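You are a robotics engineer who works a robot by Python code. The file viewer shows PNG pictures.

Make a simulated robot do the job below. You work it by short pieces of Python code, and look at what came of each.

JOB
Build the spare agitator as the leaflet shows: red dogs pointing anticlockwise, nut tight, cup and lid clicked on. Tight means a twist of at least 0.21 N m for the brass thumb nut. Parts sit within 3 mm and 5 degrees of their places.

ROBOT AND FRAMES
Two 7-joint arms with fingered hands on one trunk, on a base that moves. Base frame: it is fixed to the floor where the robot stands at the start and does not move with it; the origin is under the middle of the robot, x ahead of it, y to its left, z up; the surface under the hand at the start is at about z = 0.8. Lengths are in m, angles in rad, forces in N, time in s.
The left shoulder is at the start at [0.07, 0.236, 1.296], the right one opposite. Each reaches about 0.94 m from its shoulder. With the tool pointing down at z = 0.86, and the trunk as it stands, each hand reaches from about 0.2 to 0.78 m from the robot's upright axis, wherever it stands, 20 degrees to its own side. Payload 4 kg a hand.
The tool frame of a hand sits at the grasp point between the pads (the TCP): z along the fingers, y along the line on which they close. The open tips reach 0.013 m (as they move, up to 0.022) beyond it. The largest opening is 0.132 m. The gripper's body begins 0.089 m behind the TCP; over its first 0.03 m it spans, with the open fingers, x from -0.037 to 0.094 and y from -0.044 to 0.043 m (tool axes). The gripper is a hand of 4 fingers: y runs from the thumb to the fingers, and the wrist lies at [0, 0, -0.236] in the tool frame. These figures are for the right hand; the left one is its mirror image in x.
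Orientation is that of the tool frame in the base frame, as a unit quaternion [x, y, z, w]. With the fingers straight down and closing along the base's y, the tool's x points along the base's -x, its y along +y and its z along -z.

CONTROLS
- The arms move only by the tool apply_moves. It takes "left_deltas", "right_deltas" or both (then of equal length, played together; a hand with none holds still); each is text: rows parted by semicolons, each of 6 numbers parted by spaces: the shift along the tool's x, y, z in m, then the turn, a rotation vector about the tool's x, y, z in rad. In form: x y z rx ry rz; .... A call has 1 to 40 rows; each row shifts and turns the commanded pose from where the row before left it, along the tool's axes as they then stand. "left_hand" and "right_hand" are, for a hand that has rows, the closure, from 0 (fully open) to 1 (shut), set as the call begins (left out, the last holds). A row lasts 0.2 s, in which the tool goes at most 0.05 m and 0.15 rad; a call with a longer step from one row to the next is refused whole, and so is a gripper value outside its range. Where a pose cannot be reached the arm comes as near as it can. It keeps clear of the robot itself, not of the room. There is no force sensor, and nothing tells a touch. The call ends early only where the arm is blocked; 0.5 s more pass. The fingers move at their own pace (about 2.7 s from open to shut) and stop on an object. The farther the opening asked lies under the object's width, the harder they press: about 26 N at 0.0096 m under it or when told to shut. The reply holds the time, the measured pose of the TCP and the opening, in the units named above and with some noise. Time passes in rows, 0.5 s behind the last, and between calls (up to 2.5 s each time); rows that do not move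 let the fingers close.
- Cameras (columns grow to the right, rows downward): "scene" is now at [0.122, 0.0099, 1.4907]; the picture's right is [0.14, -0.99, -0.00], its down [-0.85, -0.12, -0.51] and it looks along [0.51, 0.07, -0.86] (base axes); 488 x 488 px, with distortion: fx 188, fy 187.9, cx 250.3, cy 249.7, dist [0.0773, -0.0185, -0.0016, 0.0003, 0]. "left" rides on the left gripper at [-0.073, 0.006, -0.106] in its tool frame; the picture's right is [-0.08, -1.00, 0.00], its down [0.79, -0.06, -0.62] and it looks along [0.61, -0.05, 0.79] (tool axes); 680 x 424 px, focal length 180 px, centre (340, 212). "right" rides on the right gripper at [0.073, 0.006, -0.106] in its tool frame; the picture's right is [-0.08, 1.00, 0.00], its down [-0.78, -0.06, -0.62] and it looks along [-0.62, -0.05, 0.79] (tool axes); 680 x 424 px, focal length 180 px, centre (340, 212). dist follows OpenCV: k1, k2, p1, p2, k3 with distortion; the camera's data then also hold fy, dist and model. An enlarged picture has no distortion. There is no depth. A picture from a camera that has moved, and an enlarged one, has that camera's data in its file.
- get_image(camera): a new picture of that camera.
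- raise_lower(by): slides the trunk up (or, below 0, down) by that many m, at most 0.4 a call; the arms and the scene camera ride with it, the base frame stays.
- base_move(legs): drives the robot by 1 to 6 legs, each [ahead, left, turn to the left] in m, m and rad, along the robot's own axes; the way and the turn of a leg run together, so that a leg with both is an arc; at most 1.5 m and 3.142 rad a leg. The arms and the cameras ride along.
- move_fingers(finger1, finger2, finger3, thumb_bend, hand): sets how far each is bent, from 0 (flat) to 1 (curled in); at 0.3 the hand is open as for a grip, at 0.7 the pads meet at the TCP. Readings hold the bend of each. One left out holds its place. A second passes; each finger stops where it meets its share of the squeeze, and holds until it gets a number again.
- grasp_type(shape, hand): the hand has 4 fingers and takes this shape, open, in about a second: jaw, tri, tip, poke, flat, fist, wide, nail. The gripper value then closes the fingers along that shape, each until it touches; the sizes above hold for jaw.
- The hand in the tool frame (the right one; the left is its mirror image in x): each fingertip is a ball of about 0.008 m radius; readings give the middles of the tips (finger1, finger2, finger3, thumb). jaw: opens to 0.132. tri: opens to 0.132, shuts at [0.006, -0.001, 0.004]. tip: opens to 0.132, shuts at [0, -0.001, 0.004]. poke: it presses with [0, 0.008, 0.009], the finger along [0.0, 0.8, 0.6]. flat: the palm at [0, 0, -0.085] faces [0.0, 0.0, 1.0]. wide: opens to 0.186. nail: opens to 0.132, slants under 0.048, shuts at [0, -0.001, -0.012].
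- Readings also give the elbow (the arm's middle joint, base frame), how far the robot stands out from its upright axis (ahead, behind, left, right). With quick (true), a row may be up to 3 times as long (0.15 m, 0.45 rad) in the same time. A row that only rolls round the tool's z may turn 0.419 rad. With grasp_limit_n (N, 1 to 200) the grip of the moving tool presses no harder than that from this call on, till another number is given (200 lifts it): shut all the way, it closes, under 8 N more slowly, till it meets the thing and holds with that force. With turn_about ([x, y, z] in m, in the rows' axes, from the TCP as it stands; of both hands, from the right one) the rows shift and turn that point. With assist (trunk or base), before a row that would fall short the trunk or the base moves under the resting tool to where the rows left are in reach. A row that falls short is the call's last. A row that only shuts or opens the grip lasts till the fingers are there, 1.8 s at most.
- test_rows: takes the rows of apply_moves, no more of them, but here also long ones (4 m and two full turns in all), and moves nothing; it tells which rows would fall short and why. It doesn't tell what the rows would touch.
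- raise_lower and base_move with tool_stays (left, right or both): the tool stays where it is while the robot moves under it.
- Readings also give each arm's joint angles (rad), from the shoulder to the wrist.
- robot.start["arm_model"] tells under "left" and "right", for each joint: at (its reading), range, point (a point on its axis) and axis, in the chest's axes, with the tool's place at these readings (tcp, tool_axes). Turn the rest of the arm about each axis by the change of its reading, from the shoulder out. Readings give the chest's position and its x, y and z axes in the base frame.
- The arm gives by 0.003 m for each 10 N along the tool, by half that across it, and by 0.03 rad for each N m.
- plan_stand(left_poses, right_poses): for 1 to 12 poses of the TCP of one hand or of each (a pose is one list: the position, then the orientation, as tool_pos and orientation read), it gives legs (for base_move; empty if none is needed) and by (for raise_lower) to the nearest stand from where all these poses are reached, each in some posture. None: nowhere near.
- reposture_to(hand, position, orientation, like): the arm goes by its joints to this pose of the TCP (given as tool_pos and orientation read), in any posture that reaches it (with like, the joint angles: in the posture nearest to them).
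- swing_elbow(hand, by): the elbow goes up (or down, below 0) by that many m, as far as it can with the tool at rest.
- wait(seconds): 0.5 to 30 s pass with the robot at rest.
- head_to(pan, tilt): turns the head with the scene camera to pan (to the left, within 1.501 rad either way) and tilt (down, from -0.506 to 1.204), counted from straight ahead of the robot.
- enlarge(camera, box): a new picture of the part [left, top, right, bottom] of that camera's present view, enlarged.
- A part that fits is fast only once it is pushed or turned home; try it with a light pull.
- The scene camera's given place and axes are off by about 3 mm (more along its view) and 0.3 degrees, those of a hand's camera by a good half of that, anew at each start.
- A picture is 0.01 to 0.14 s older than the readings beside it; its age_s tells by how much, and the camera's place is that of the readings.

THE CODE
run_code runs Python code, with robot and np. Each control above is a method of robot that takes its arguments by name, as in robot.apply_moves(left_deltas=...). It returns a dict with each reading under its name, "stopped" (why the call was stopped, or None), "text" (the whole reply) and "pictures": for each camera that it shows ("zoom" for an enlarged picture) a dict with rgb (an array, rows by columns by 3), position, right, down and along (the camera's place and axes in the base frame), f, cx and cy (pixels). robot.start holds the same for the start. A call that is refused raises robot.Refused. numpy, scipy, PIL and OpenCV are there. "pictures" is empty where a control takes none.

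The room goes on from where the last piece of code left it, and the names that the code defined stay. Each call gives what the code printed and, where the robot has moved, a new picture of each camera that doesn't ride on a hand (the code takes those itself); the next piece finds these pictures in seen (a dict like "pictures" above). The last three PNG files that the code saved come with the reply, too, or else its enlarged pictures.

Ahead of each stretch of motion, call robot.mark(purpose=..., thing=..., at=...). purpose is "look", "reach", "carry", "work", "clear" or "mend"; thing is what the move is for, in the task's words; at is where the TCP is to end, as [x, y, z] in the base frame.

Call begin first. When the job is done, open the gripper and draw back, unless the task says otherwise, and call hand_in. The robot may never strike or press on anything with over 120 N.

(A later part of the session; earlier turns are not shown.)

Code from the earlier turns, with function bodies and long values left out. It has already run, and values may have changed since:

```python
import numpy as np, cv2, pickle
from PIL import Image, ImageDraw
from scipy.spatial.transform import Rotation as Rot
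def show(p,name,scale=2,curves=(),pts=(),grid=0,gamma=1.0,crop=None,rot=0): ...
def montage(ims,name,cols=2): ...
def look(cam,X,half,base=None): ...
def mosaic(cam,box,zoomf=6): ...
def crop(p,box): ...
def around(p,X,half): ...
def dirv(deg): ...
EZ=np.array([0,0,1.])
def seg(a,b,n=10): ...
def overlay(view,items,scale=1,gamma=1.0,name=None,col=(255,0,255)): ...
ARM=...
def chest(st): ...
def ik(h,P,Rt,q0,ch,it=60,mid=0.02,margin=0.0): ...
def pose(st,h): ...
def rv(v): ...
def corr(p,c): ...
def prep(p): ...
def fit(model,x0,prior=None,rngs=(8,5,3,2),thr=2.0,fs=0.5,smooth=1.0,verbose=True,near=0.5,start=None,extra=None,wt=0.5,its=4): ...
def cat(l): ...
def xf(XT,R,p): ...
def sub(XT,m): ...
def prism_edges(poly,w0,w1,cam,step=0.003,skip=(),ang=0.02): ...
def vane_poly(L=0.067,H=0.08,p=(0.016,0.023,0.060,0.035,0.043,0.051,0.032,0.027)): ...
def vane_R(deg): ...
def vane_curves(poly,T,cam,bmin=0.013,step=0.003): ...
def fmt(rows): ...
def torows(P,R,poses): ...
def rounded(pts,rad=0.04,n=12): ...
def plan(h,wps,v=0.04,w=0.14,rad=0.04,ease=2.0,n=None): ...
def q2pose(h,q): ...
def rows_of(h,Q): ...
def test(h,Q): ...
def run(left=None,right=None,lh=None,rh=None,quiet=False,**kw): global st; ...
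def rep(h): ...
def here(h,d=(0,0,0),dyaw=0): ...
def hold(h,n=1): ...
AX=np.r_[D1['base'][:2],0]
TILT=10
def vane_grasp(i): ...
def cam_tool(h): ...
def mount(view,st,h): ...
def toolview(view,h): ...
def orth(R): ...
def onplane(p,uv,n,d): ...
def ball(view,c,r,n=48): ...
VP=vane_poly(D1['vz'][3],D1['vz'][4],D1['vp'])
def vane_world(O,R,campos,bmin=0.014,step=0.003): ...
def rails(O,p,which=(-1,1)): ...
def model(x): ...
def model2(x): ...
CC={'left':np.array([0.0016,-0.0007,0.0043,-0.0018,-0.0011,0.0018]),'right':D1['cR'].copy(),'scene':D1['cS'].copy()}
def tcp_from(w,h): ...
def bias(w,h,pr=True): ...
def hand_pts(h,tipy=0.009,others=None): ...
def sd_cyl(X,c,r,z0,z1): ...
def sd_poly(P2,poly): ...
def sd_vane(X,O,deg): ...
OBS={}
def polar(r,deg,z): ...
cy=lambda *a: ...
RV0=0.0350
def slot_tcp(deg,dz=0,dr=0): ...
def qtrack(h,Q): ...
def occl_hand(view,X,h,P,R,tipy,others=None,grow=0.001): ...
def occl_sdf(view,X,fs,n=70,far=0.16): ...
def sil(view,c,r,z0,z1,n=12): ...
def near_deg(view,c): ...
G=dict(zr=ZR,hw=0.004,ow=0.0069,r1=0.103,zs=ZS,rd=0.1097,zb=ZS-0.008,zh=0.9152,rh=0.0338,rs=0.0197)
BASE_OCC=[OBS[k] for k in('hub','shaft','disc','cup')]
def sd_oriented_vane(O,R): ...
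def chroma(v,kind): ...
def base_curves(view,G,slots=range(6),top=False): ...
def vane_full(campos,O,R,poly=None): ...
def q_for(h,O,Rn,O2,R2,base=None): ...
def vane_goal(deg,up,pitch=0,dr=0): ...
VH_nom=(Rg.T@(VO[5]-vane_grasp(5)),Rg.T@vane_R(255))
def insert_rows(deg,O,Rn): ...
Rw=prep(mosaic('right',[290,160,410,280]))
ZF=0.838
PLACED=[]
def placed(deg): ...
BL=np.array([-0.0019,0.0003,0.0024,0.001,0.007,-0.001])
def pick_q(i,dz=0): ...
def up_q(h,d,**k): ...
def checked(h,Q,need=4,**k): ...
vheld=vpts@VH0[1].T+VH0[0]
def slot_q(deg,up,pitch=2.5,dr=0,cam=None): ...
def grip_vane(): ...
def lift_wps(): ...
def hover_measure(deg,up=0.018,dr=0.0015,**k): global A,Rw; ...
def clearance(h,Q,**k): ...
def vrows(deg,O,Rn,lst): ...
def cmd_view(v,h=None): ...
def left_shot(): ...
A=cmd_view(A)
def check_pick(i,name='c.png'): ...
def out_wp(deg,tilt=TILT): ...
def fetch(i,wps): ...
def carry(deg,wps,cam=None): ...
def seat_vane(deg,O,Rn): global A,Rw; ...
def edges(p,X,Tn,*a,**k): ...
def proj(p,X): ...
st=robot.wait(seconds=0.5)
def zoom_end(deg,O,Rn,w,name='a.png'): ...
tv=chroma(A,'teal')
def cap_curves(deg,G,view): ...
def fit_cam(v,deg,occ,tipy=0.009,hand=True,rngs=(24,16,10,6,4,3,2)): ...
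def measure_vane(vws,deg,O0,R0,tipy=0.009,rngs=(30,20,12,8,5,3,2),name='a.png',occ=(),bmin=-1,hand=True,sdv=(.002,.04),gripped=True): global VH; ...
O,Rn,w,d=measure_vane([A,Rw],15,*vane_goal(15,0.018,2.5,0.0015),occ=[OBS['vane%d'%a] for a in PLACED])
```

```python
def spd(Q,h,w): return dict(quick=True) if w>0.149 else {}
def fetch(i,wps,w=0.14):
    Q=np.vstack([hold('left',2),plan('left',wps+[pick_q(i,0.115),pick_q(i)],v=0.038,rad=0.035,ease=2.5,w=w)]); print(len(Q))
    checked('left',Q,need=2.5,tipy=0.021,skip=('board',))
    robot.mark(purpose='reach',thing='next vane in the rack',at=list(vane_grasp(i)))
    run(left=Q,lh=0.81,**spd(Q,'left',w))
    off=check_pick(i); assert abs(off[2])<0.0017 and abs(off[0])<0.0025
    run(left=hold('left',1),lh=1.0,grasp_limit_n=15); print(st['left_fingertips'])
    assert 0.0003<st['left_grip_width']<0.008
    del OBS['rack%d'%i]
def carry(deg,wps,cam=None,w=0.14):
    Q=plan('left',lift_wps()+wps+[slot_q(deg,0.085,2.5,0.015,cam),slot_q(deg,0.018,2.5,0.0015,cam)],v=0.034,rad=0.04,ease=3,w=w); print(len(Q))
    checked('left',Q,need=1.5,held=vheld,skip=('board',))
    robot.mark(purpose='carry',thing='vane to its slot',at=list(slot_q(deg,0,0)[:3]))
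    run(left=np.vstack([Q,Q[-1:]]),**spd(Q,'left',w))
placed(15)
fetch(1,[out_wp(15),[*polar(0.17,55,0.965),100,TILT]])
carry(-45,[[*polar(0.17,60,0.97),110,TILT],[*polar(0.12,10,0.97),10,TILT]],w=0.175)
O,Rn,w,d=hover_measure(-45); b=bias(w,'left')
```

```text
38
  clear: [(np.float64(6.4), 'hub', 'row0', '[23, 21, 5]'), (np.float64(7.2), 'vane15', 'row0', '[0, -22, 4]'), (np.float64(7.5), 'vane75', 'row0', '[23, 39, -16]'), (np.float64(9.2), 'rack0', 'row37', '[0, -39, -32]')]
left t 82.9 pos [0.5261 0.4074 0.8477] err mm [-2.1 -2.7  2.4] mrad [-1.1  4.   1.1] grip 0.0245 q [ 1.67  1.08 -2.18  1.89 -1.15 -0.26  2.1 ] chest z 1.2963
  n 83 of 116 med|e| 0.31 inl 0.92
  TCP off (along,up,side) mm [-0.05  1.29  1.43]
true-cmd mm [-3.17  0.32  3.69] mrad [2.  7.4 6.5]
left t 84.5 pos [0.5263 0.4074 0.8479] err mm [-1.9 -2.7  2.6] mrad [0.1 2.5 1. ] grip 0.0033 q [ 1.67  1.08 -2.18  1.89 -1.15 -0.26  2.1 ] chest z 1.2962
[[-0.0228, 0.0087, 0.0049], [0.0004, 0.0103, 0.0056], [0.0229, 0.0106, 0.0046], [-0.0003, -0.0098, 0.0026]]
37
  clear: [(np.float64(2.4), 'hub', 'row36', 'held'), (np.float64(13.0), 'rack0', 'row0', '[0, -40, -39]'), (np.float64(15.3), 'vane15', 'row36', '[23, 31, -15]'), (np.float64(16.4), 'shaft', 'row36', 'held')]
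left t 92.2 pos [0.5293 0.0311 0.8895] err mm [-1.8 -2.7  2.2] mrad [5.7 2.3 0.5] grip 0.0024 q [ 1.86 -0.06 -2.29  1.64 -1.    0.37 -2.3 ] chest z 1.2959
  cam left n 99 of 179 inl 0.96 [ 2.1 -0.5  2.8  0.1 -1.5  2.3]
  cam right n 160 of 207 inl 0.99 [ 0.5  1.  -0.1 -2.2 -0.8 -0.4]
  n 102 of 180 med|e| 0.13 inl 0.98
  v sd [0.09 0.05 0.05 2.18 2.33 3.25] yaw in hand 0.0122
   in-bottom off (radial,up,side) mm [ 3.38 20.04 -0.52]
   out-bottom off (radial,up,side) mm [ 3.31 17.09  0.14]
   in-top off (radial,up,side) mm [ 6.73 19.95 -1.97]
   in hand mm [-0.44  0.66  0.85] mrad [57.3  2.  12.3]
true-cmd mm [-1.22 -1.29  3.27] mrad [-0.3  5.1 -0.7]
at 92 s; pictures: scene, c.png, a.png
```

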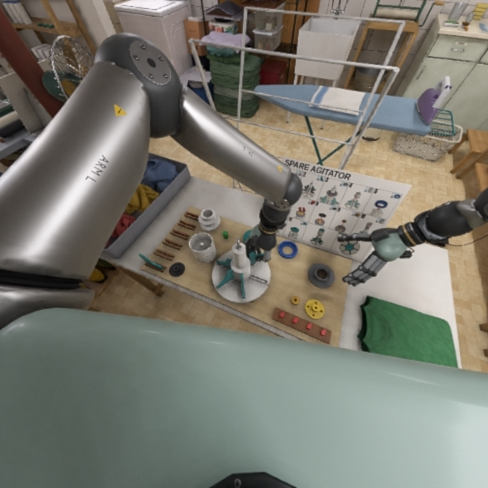

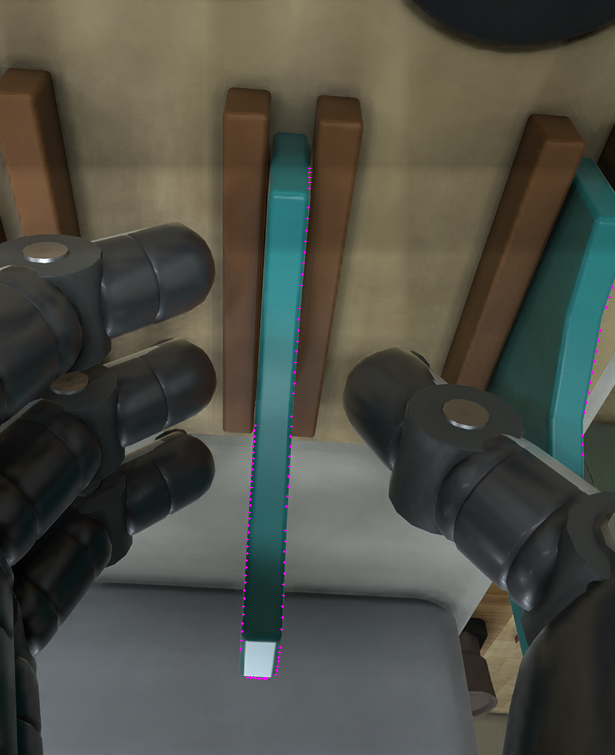

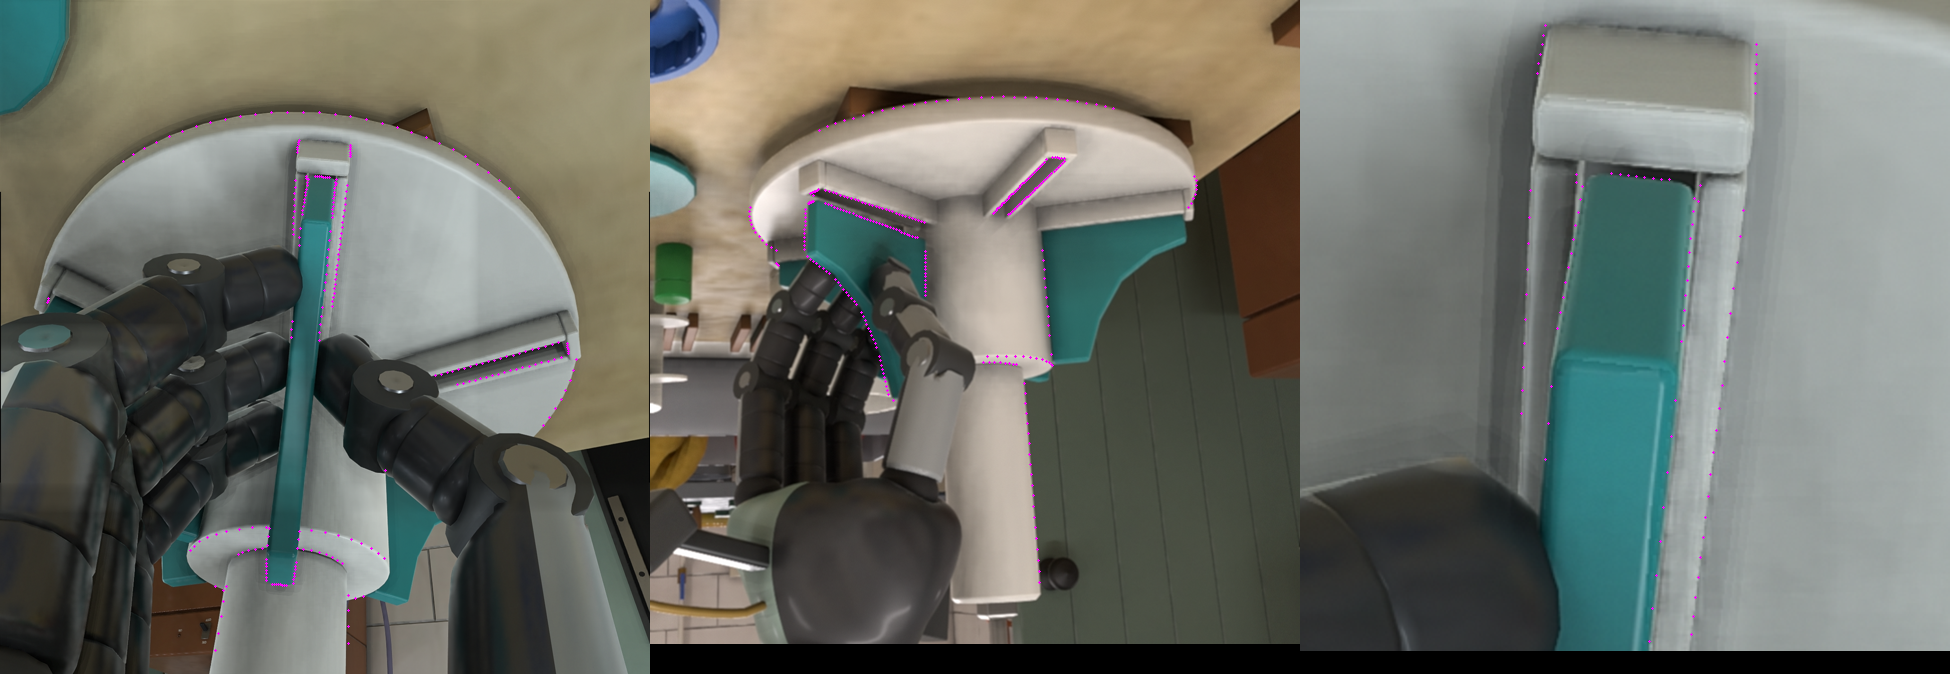

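```python
robot.mark(purpose='carry',thing='vane into its slot',at=list(slot_q(-45,0,0)[:3]))
run(left=vrows(-45,O,Rn,((0.0168,2.5),(0.016,2.5))))
O,Rn,w,d=hover_measure(-45,0.016,0,rngs=(20,12,8,5,3,2),name=None)
print(seat_vane(-45,O,Rn))
```

```text
left t 93.4 pos [0.5268 0.0346 0.8873] err mm [-1.4 -1.   1.1] mrad [0.1 1.7 0.6] grip 0.0024 q [ 1.86 -0.06 -2.29  1.66 -1.01  0.35 -2.27] chest z 1.2959
  cam left n 77 of 208 inl 0.99 [ 2.6 -1.   3.5 -0.3 -4.5  0.3]
  cam right n 149 of 192 inl 0.97 [ 0.5  1.3 -0.1 -2.4 -1.  -0.7]
  n 90 of 179 med|e| 0.09 inl 0.99
  v sd [0.08 0.05 0.07 2.73 3.15 3.37] yaw in hand 0.0108
   in-bottom off (radial,up,side) mm [-0.19 18.06  0.27]
   out-bottom off (radial,up,side) mm [-0.25 15.17  0.14]
   in-top off (radial,up,side) mm [ 3.09 17.99 -0.12]
   in hand mm [-0.54  0.55  0.94] mrad [66.2  0.9 10.8]
left t 94.7 pos [0.5262 0.0334 0.8812] err mm [-2.1 -2.2  2.3] mrad [3.3 0.7 3.6] grip 0.0024 q [ 1.85 -0.07 -2.3   1.65 -1.    0.34 -2.27] chest z 1.2959
  cam left n 73 of 188 inl 0.95 [ 1.8 -0.4  3.6 -0.7 -1.2  2.3]
  cam right n 131 of 171 inl 1.00 [ 0.4  1.4 -1.6 -2.9 -1.2 -2. ]
  n 62 of 120 med|e| 0.08 inl 1.00
  v sd [0.17 0.11 0.08 3.26 3.44 5.49] yaw in hand 0.0176
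   in-bottom off (radial,up,side) mm [ 0.08 11.17 -0.43]
   out-bottom off (radial,up,side) mm [ 0.03  8.73 -0.05]
   in-top off (radial,up,side) mm [ 2.85 11.12 -0.75]
   in hand mm [-0.96  0.73  0.69] mrad [65.4 -1.3 17.6]
true-cmd mm [-1.67 -0.56  2.98] mrad [ 0.1  5.9 -0.5]
left t 95.7 pos [0.5253 0.0363 0.8707] err mm [-1.9  0.2  2.4] mrad [ 3.2 -0.4 -0.4] grip 0.0024 q [ 1.79 -0.02 -2.25  1.67 -1.04  0.24 -2.28] chest z 1.2965
  cam left n 79 of 185 inl 0.87 [ 1.9 -0.1  3.  -0.4 -3.3  4.2]
  cam right n 129 of 177 inl 0.99 [ 0.2  1.4 -1.4 -2.9 -1.7 -1.7]
  n 49 of 104 med|e| 0.09 inl 1.00
  v sd [0.2  0.13 0.1  3.98 4.24 5.69] yaw in hand 0.0154
   in-bottom off (radial,up,side) mm [ 0.48  0.72 -0.11]
   out-bottom off (radial,up,side) mm [ 0.48  0.57 -0.1 ]
   in-top off (radial,up,side) mm [ 0.65  0.72 -0.2 ]
   in hand mm [-1.07  0.69  0.13] mrad [67.   1.1 15.4]
true-cmd mm [-1.36 -0.6   3.57] mrad [ 0.   5.8 -3.4]
True
at 96 s; pictures: scene, a.png, b.png
```

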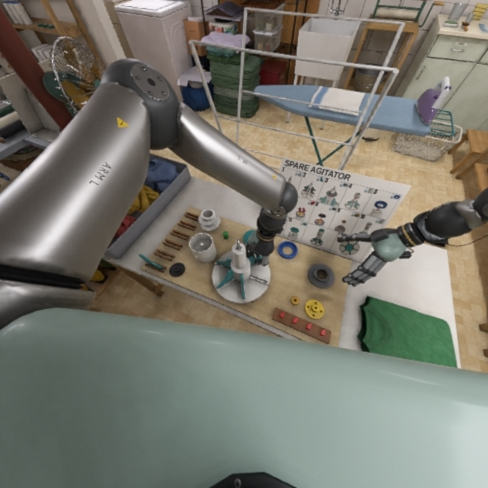

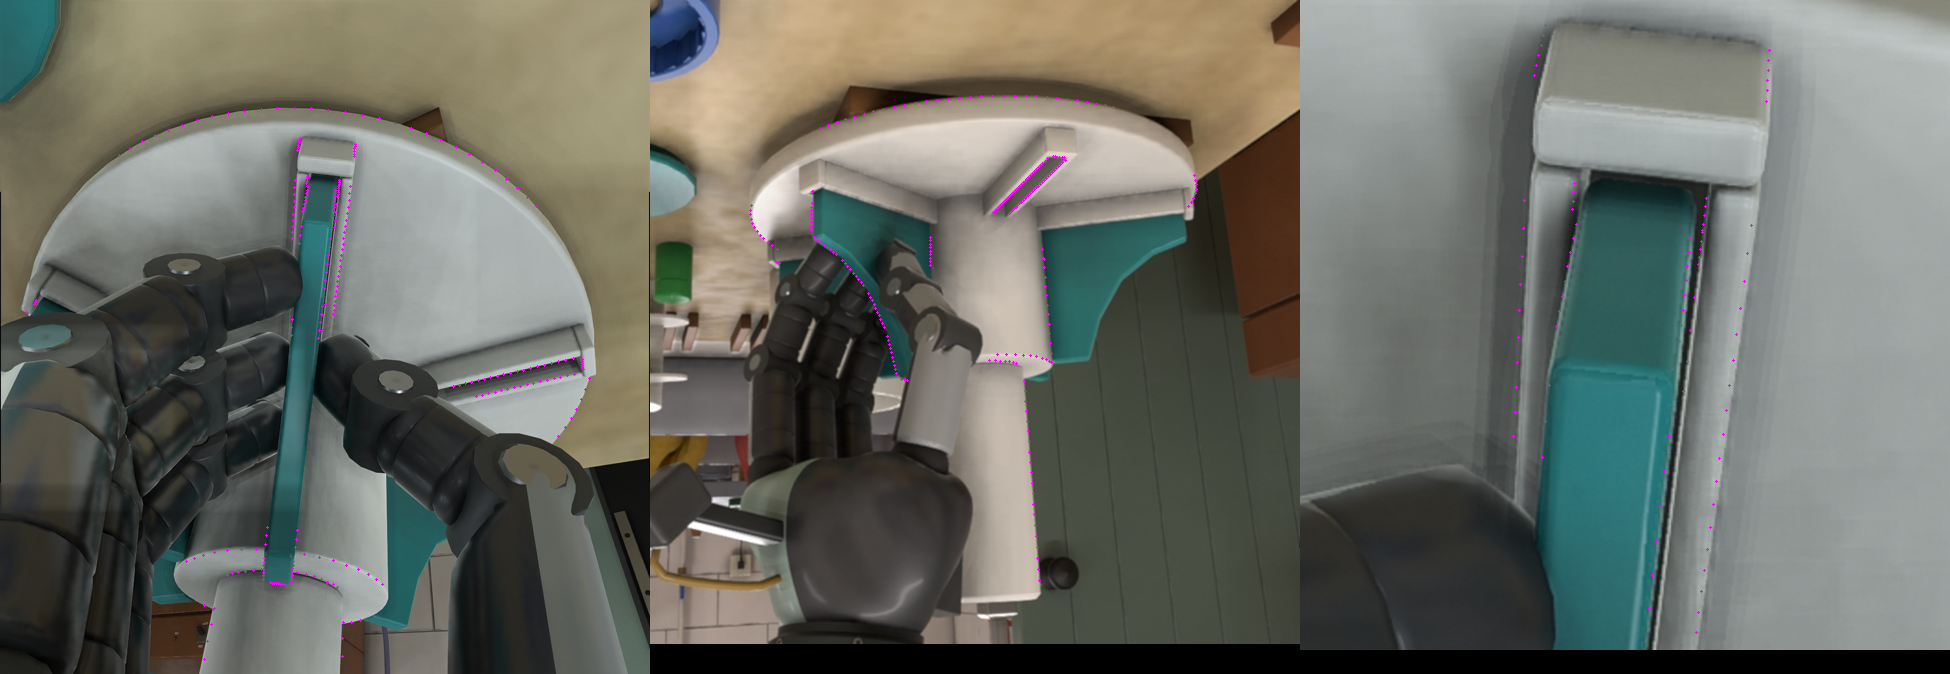

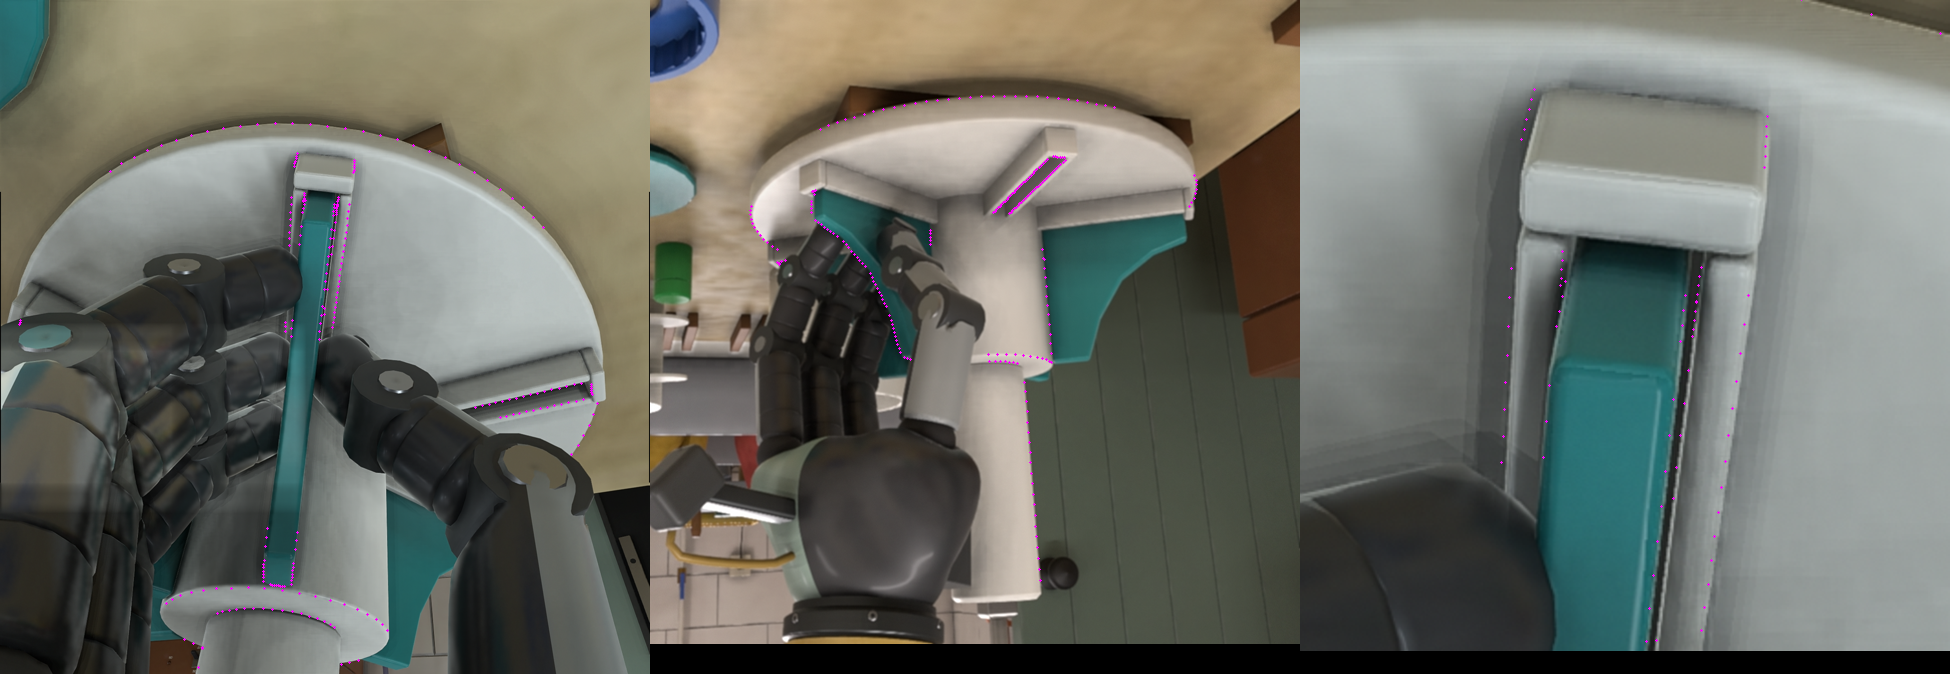

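```python
placed(-45)
qB=slot_q(255,0.018,2.5,0.0015); qB0=slot_q(255,0,0,0)
rng_=np.random.default_rng(0)
def sols(h,q,ch,n=25,seed=None):
    out=[]
    for k in range(n):
        q0=np.array(seed)+rng_.normal(0,0.35,7); q0=np.clip(q0,*ARM[h]['rng'].T)
        s,ep,er,pts=ik(h,*q2pose(h,q),q0,ch,it=40,mid=0)
        if ep<0.0005 and er<0.003: out.append(s)
    return np.array(out)
c0=chest(st)
for dz in(0,0.05,0.1,0.15):
    for q_ in(qB,slot_q(255,0.085,2.5,0.015)):
        S=sols('left',q_,(c0[0]+[0,0,dz],c0[1]),seed=[1.5,0.05,-1.95,1.75,-1.35,-0.2,2.85]); S=S[S[:,6]>0] if len(S) else S
        print(dz,len(S),S[S[:,6].argmin()].round(2) if len(S) else None)
        S=sols('left',q_,(c0[0]+[0,0,dz],c0[1]),seed=[1.8,-0.2,-2.3,1.75,-1.0,0.2,-2.9]); S=S[S[:,6]<0] if len(S) else S
        print('   neg',len(S),S[S[:,6].argmax()].round(2) if len(S) else None)
Qt=np.array([out_wp(-45),np.r_[polar(0.12,10,0.97),20,TILT,0,0,0],np.r_[polar(0.17,60,0.97),130,TILT,0,0,0],pick_q(0,0.115),pick_q(0),pick_q(0,0.125),np.r_[polar(0.16,50,0.975),255,TILT,0,0,0],np.r_[polar(0.11,-10,0.975),255,TILT,0,0,0],np.r_[polar(0.10,-60,0.965),255,TILT,0,0,0],slot_q(255,0.085,2.5,0.015),qB,qB0])
print(test('left',Qt))
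```

```text
0 0 None
   neg 25 [ 2.16 -0.4  -2.49  1.98 -0.57  0.18 -2.81]
0 0 None
   neg 25 [ 2.21 -0.24 -2.27  2.03 -0.8   0.27 -2.87]
0.05 0 None
   neg 25 [ 1.96 -0.38 -2.51  1.89 -0.68  0.09 -2.88]
0.05 0 None
   neg 25 [ 2.14 -0.34 -2.38  1.98 -0.7   0.2  -2.84]
0.1 25 [ 1.27  0.04 -1.91  1.66 -1.47 -0.41  3.  ]
   neg 25 [ 1.8  -0.39 -2.57  1.78 -0.7   0.03 -2.92]
0.1 0 None
   neg 25 [ 2.02 -0.4  -2.47  1.9  -0.67  0.13 -2.84]
0.15 25 [ 1.12  0.05 -1.86  1.51 -1.44 -0.55  2.86]
   neg 0 None
0.15 0 None
   neg 25 [ 1.84 -0.4  -2.52  1.8  -0.72  0.06 -2.9 ]
left hand would fall short: row 10, 11, 12 (row 10: joint 5, 7 at its end (1 is at the shoulder); short by 0.057 m and 0.052 rad; another posture of the arm reaches the last pose; with assist the robot looks for a place from which the rows are in reach)
left fingertips at the last pose, as now bent (base frame): [[0.466, -0.007, 0.861], [0.472, 0.015, 0.865], [0.479, 0.037, 0.869], [0.453, 0.02, 0.866]]
at 96 s; pictures: scene
```

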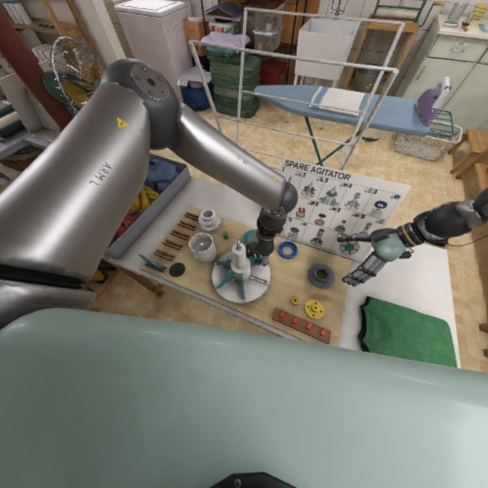

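```python
def qq(P,cam,t=TILT): return np.r_[P,cam,t,0,0,0]
for extra_ in(0,-3,-6,-10):
    a=slot_q(255,0.018,2.5,0.0015,cam=-105); b_=slot_q(255,0,0,0,cam=-105); a[3]+=extra_; b_[3]+=extra_
    Qt=np.array([out_wp(-45),qq(polar(0.10,-70,0.97),-80),slot_q(255,0.085,2.5,0.015,cam=-105),a,b_])
    print(extra_,test('left',Qt).split('\n')[0])
Qt=np.array([out_wp(-45),qq(polar(0.12,10,0.97),20),qq(polar(0.17,60,0.97),130),pick_q(0,0.115),pick_q(0),pick_q(0,0.125),qq(polar(0.16,60,0.975),100),qq(polar(0.11,0,0.975),0),qq(polar(0.10,-60,0.965),-70),slot_q(255,0.085,2.5,0.015,cam=-105),slot_q(255,0.018,2.5,0.0015,cam=-105),slot_q(255,0,0,0,cam=-105)])
try: print(test('left',Qt))
except Exception as e: print(e)
print(qtrack('left',np.array([out_wp(-45),qq(polar(0.10,-70,0.97),-80),slot_q(255,0.085,2.5,0.015,cam=-105),slot_q(255,0.018,2.5,0.0015,cam=-105)])).round(2))
```

```text
0 every row is in reach
-3 every row is in reach
-6 every row is in reach
-10 every row is in reach
every row is in reach
left fingertips at the last pose, as now bent (base frame): [[0.466, -0.007, 0.861], [0.472, 0.015, 0.865], [0.479, 0.037, 0.869], [0.453, 0.02, 0.866]]
[[ 1.9   0.01 -2.17  1.65 -1.11  0.39 -2.34  0.  ]
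 [ 2.03 -0.1  -2.16  1.75 -1.05  0.41 -2.77  0.  ]
 [ 2.08 -0.15 -2.15  2.01 -1.01  0.21 -2.93  0.  ]
 [ 1.92 -0.17 -2.26  1.95 -0.98  0.07 -2.97  0.  ]]
at 96 s; pictures: scene
```

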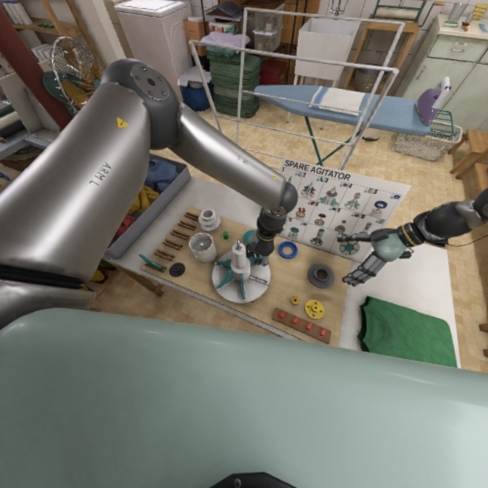

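```python
BL[:]=[-0.0020,-0.0004,0.0027,0.001,0.0065,0.0]
fetch(0,[out_wp(-45),[*polar(0.12,10,0.97),20,TILT],[*polar(0.17,60,0.965),130,TILT]],w=0.18)
BL[:]=[-0.0014,-0.0006,0.0027,0.0,0.006,0.0]
carry(255,[[*polar(0.17,65,0.975),110,TILT],[*polar(0.115,0,0.975),0,TILT],[*polar(0.10,-60,0.972),-65,TILT]],cam=-105,w=0.2)
O,Rn,w,d=hover_measure(255); b=bias(w,'left')
```

```text
38
  clear: [(np.float64(3.8), 'hub', 'row0', '[23, 21, 5]'), (np.float64(7.9), 'vane15', 'row0', '[23, 39, -16]'), (np.float64(8.4), 'vane-45', 'row0', '[23, 21, 5]'), (np.float64(9.2), 'rack0', 'row36', '[0, -22, 4]')]
left t 105.3 pos [0.4739 0.422  0.8474] err mm [-1.4 -2.5  2.4] mrad [0.5 5.3 1.3] grip 0.024 q [ 1.66  1.23 -2.16  2.03 -1.18 -0.35  2.08] chest z 1.295
  n 82 of 91 med|e| 0.15 inl 0.96
  TCP off (along,up,side) mm [ 0.29  1.33 -0.13]
true-cmd mm [-1.95 -0.71  4.03] mrad [ 1.1  3.6 -0.4]
left t 106.6 pos [0.474  0.4219 0.8475] err mm [-1.3 -2.6  2.5] mrad [0.5 5.3 1.3] grip 0.0007 q [ 1.66  1.23 -2.16  2.03 -1.18 -0.35  2.08] chest z 1.295
[[-0.0237, 0.0089, 0.0057], [0.0003, 0.0091, 0.0052], [0.0236, 0.0097, 0.0059], [0.0003, -0.0118, 0.004]]
39
  clear: [(np.float64(2.4), 'hub', 'row38', 'held'), (np.float64(15.3), 'vane-45', 'row38', '[23, 31, -15]'), (np.float64(16.4), 'shaft', 'row38', 'held'), (np.float64(19.5), 'disc', 'row38', 'held')]
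left t 115.4 pos [0.4609 0.014  0.889 ] err mm [-3. -2.  2.] mrad [5.  0.8 1.8] grip 0.001 q [ 1.98 -0.22 -2.29  1.97 -0.92  0.1  -2.92] chest z 1.2948
  cam left n 88 of 150 inl 0.95 [ 2.3 -1.3  4.6 -1.5 -0.5  2.1]
  cam right n 60 of 111 inl 0.92 [ 0.5  1.4 -0.6 -2.2 -1.2 -2.5]
  n 57 of 166 med|e| 0.13 inl 1.00
  v sd [0.2  0.23 0.1  3.59 4.4  7.84] yaw in hand 0.0217
   in-bottom off (radial,up,side) mm [ 2.21 15.86  0.94]
   out-bottom off (radial,up,side) mm [ 2.13 12.79  2.02]
   in-top off (radial,up,side) mm [ 5.72 15.73 -1.61]
   in hand mm [-0.94 -0.37  3.44] mrad [69.7  2.3 21.8]
true-cmd mm [-2.15 -0.63  1.99] mrad [-0.2  6.6  0.2]
at 115 s; pictures: scene, c.png, a.png
```

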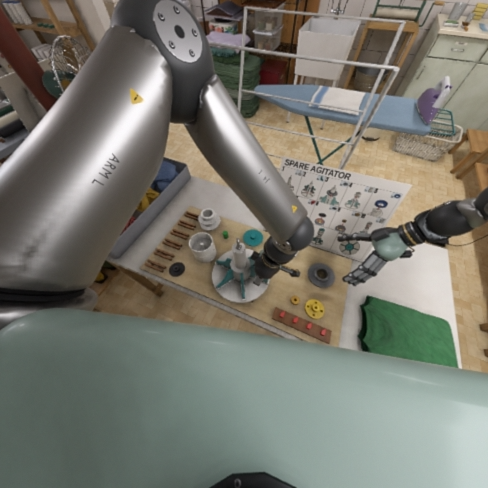

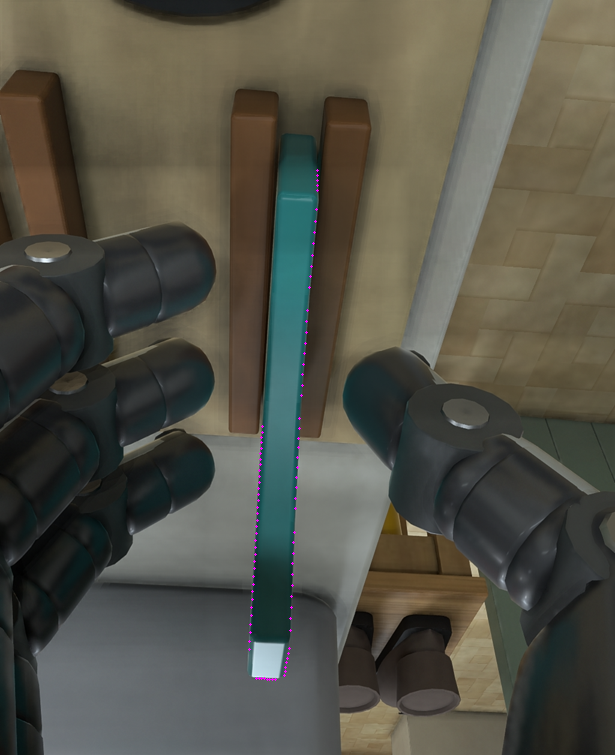

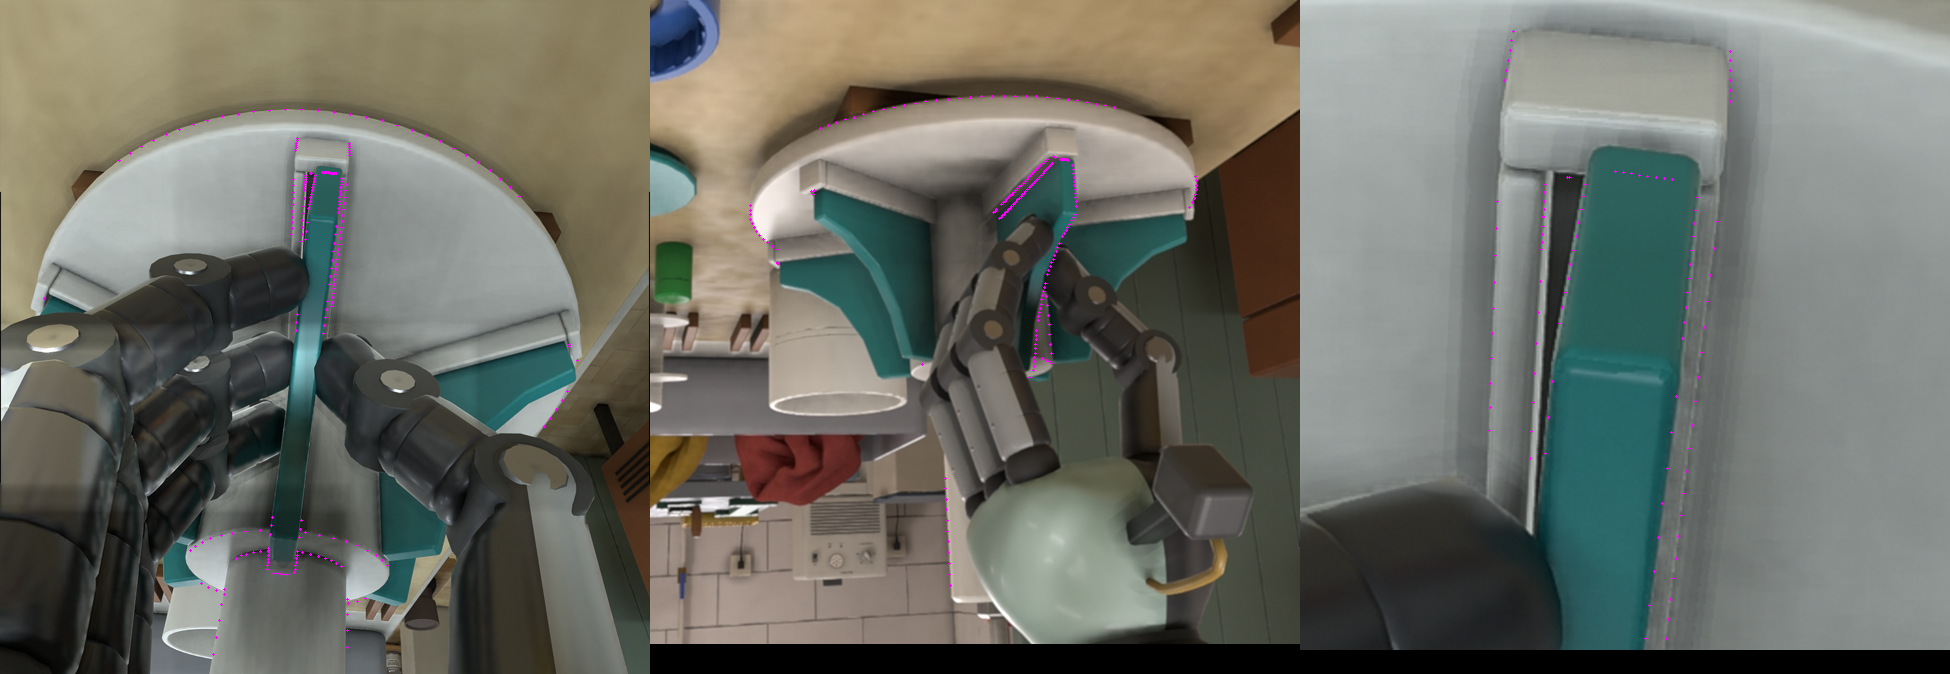

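```python
import inspect
print(st['left_fingertips'],st['left_grip_width'])
src=None
def measure_vane2(vws,deg,O0,R0,sd,rngs=(30,20,12,8,5,3,2),tipy=0.009,name='a.png',bmin=-1):
    occ=[OBS['vane%d'%a] for a in PLACED]
    P,R=pose(st,'left'); cams=[fit_cam(v,deg,occ,tipy,True) for v in vws]; items=[]
    for (w,XT),v in zip(cams,vws):
        VX=vane_full(w['position'],O0,R0); Xw=xf(VX,R0,O0)[0]; mv=~occl_sdf(w,Xw,BASE_OCC+list(occ))&(VX[0][:,1]>bmin)
        if v['cam']!='left': mv&=~occl_hand(w,Xw,'left',P,R,tipy,grow=0.001)
        else:
            a,b_=VX[0][:,0],VX[0][:,1]; mv&=~((b_>0.02)&(((a>0.022)&(a<0.042))|((a>0.046)&(a<0.060)&((VX[0]@R0.T)@R[:,1]>(VX[0]*[1,1,0])@R0.T@R[:,1]))))
        items.append((chroma(w,'teal'),sub(VX,mv)))
    cen=np.array([0.03,0.03,0]); p,Rt=tcp_from(cams[0][0],'left')
    def vp_(x):
        Rn=R0@rv(x[3:]); return O0+R0@(cen+x[:3])-Rn@cen,Rn
    def model(x):
        O,Rn=vp_(x); return [(w,xf(VX,Rn,O)) for w,VX in items]
    x=fit(model,np.zeros(6),sd,rngs=rngs,smooth=1.2,thr=4); m=model(x); O,Rn=vp_(x)
    print('  v sd',(fit.sd*1000).round(2))
    Rs=vane_R(deg); Os=polar(RV0,deg,ZF)
    for nm,a in(('in-bottom',[0,0,0]),('out-bottom',[VP[1,0],0,0]),('in-top',[0,0.076,0])): print('  ',nm,'off (radial,up,side) mm',((O+Rn@a-Os-Rs@a)@Rs*1000).round(2))
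    VH=(Rt.T@(O-p),Rt.T@Rn)
    print('   in hand mm',((VH[0]+VH[1]@cen-VH_nom[0]-VH_nom[1]@cen)*1000).round(2),'mrad',(Rot.from_matrix(VH[1]@VH_nom[1].T).as_rotvec()*1000).round(1))
    a=overlay(crop(cams[0][0],[520,250,920,1400]),[m[0][1],cams[0][1]],1.2); q=around(cams[1][0],O+Rn@cen,0.055); b=overlay(q,[m[1][1],cams[1][1]],1300/q['rgb'].shape[1])
    M=Image.new('RGB',(a.width+b.width,max(a.height,b.height))); M.paste(a,(0,0)); M.paste(b,(a.width,0)); M.save(name)
    return O,Rn,cams[0][0]
O2,R2,w=measure_vane2([A,Rw],255,O+vane_R(255)@[0.0012,0.0005,0],Rn,[.002]*3+[.03,.03,.04])
show(look('scene',polar(0.06,255,0.87),0.07),'b.png',2)
```

```text
[[-0.023, 0.0086, 0.0057], [0.0003, 0.0091, 0.0052], [0.0232, 0.0087, 0.0051], [-0.0001, -0.0104, 0.0047]] 0.001
  cam left n 88 of 150 inl 0.95 [ 2.3 -1.3  4.6 -1.5 -0.5  2.1]
  cam right n 60 of 111 inl 0.92 [ 0.5  1.4 -0.6 -2.2 -1.2 -2.5]
  n 94 of 182 med|e| 0.12 inl 1.00
  v sd [0.1  0.15 0.07 3.17 3.39 4.21]
   in-bottom off (radial,up,side) mm [ 4.14 11.58  1.74]
   out-bottom off (radial,up,side) mm [ 4.1  13.93  2.24]
   in-top off (radial,up,side) mm [ 1.51 11.46 -1.82]
   in hand mm [-0.88 -0.58  5.34] mrad [ 83.6 -78.4  15.9]
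at 115 s; pictures: a.png, b.png
```

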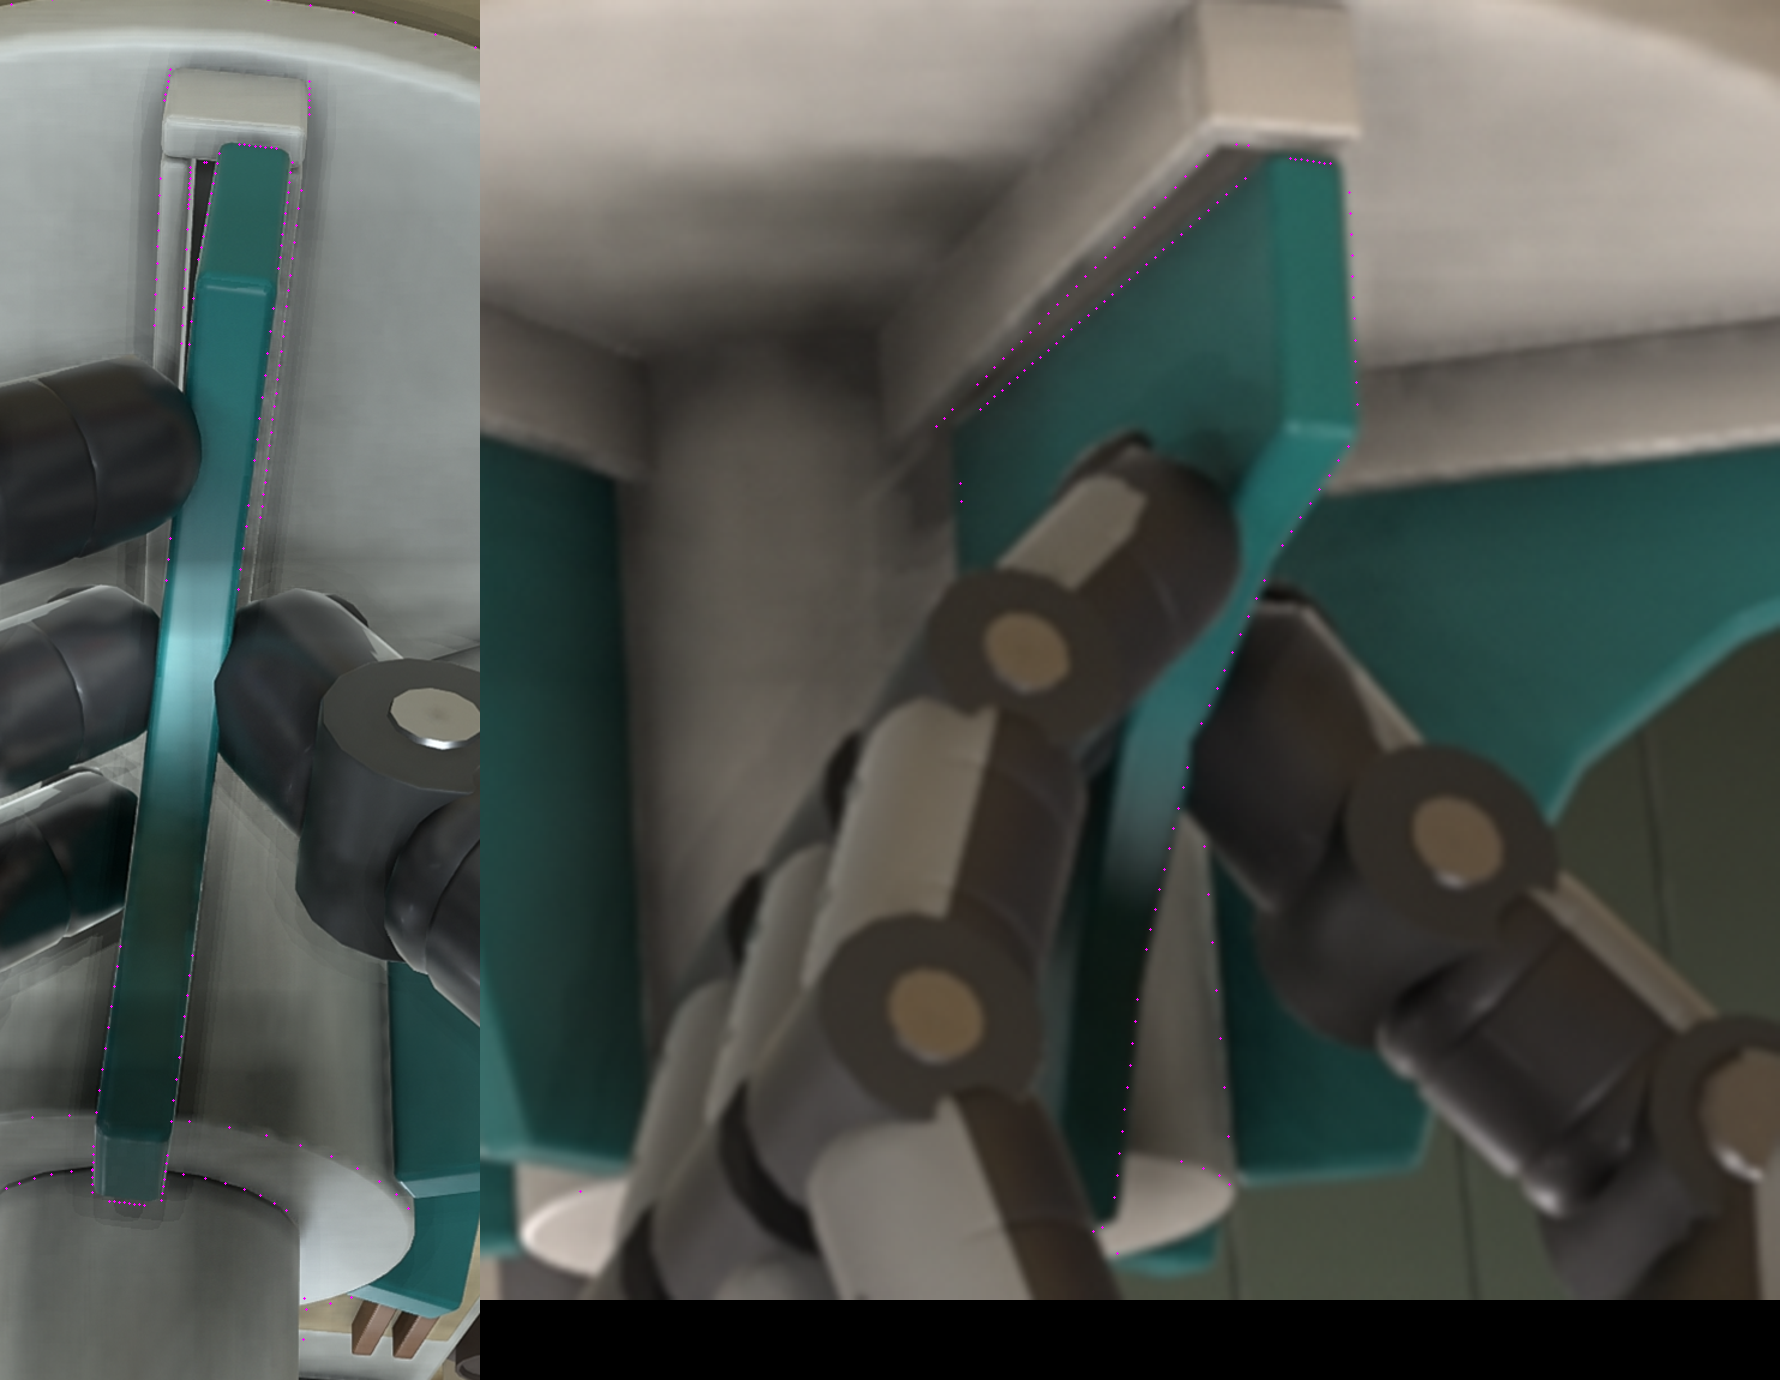

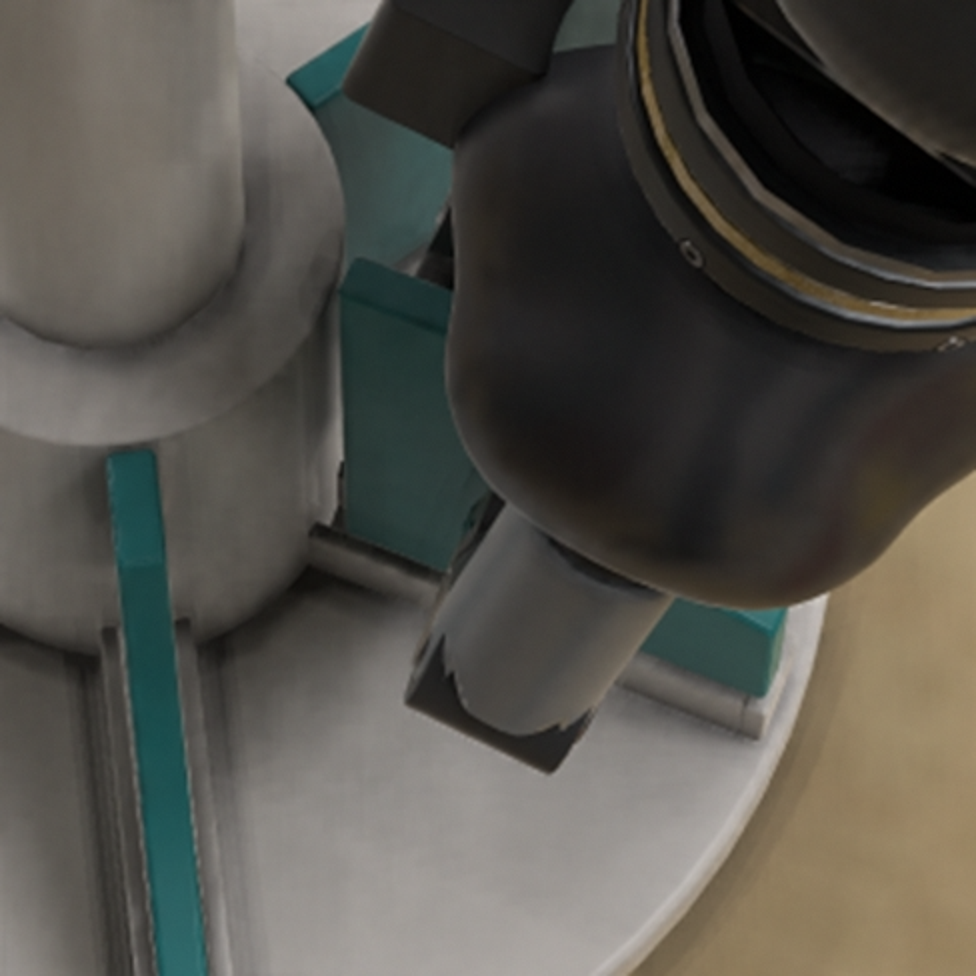

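```python
robot.mark(purpose='carry',thing='vane into its slot',at=list(slot_q(255,0,0)[:3]))
q1=here('left',(0,0,0.003)); q2=q_for('left',O2,R2,*vane_goal(255,0.0148,1.5))
Q=np.array([q1,(q1+q2)/2+np.r_[0,0,0.0008,np.zeros(5)],q2,q2]); checked('left',Q,need=1.5,skip=('board',))
run(left=Q)
A=left_shot(); Rw=prep(mosaic('right',[290,160,410,280]))
O2,R2,w=measure_vane2([A,Rw],255,*vane_goal(255,0.0148,1.5),[.002]*3+[.03,.03,.04]); bias(w,'left')
```

```text
clear: [(np.float64(3.0), 'hub', 'row2', '[23, 9, 5]'), (np.float64(15.2), 'vane-45', 'row2', '[23, 31, -15]'), (np.float64(17.0), 'shaft', 'row2', '[23, 9, 5]'), (np.float64(27.0), 'square', 'row2', '[23, 9, 5]')]
left t 116.6 pos [0.4623 0.0158 0.8909] err mm [-2.3 -1.9  0.7] mrad [ 1.  -2.6  4.4] grip 0.001 q [ 1.94 -0.24 -2.25  1.96 -1.04  0.06 -2.88] chest z 1.2968
  cam left n 70 of 195 inl 0.96 [ 1.5 -1.4  4.5 -2.   0.7 -0. ]
  cam right n 71 of 119 inl 1.00 [ 0.5  1.4 -0.1 -1.8 -1.2 -1.3]
  n 108 of 179 med|e| 0.12 inl 0.99
  v sd [0.06 0.06 0.05 2.04 2.27 3.36]
   in-bottom off (radial,up,side) mm [ 0.09 15.89 -0.66]
   out-bottom off (radial,up,side) mm [ 0.09 15.23 -0.76]
   in-top off (radial,up,side) mm [ 0.84 15.88 -0.71]
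   in hand mm [-0.7  -0.63  5.81] mrad [ 85.1 -95.1  16. ]
true-cmd mm [-1.52 -0.82  2.06] mrad [-0.2  5.6  2.6]
at 117 s; pictures: scene, a.png
```

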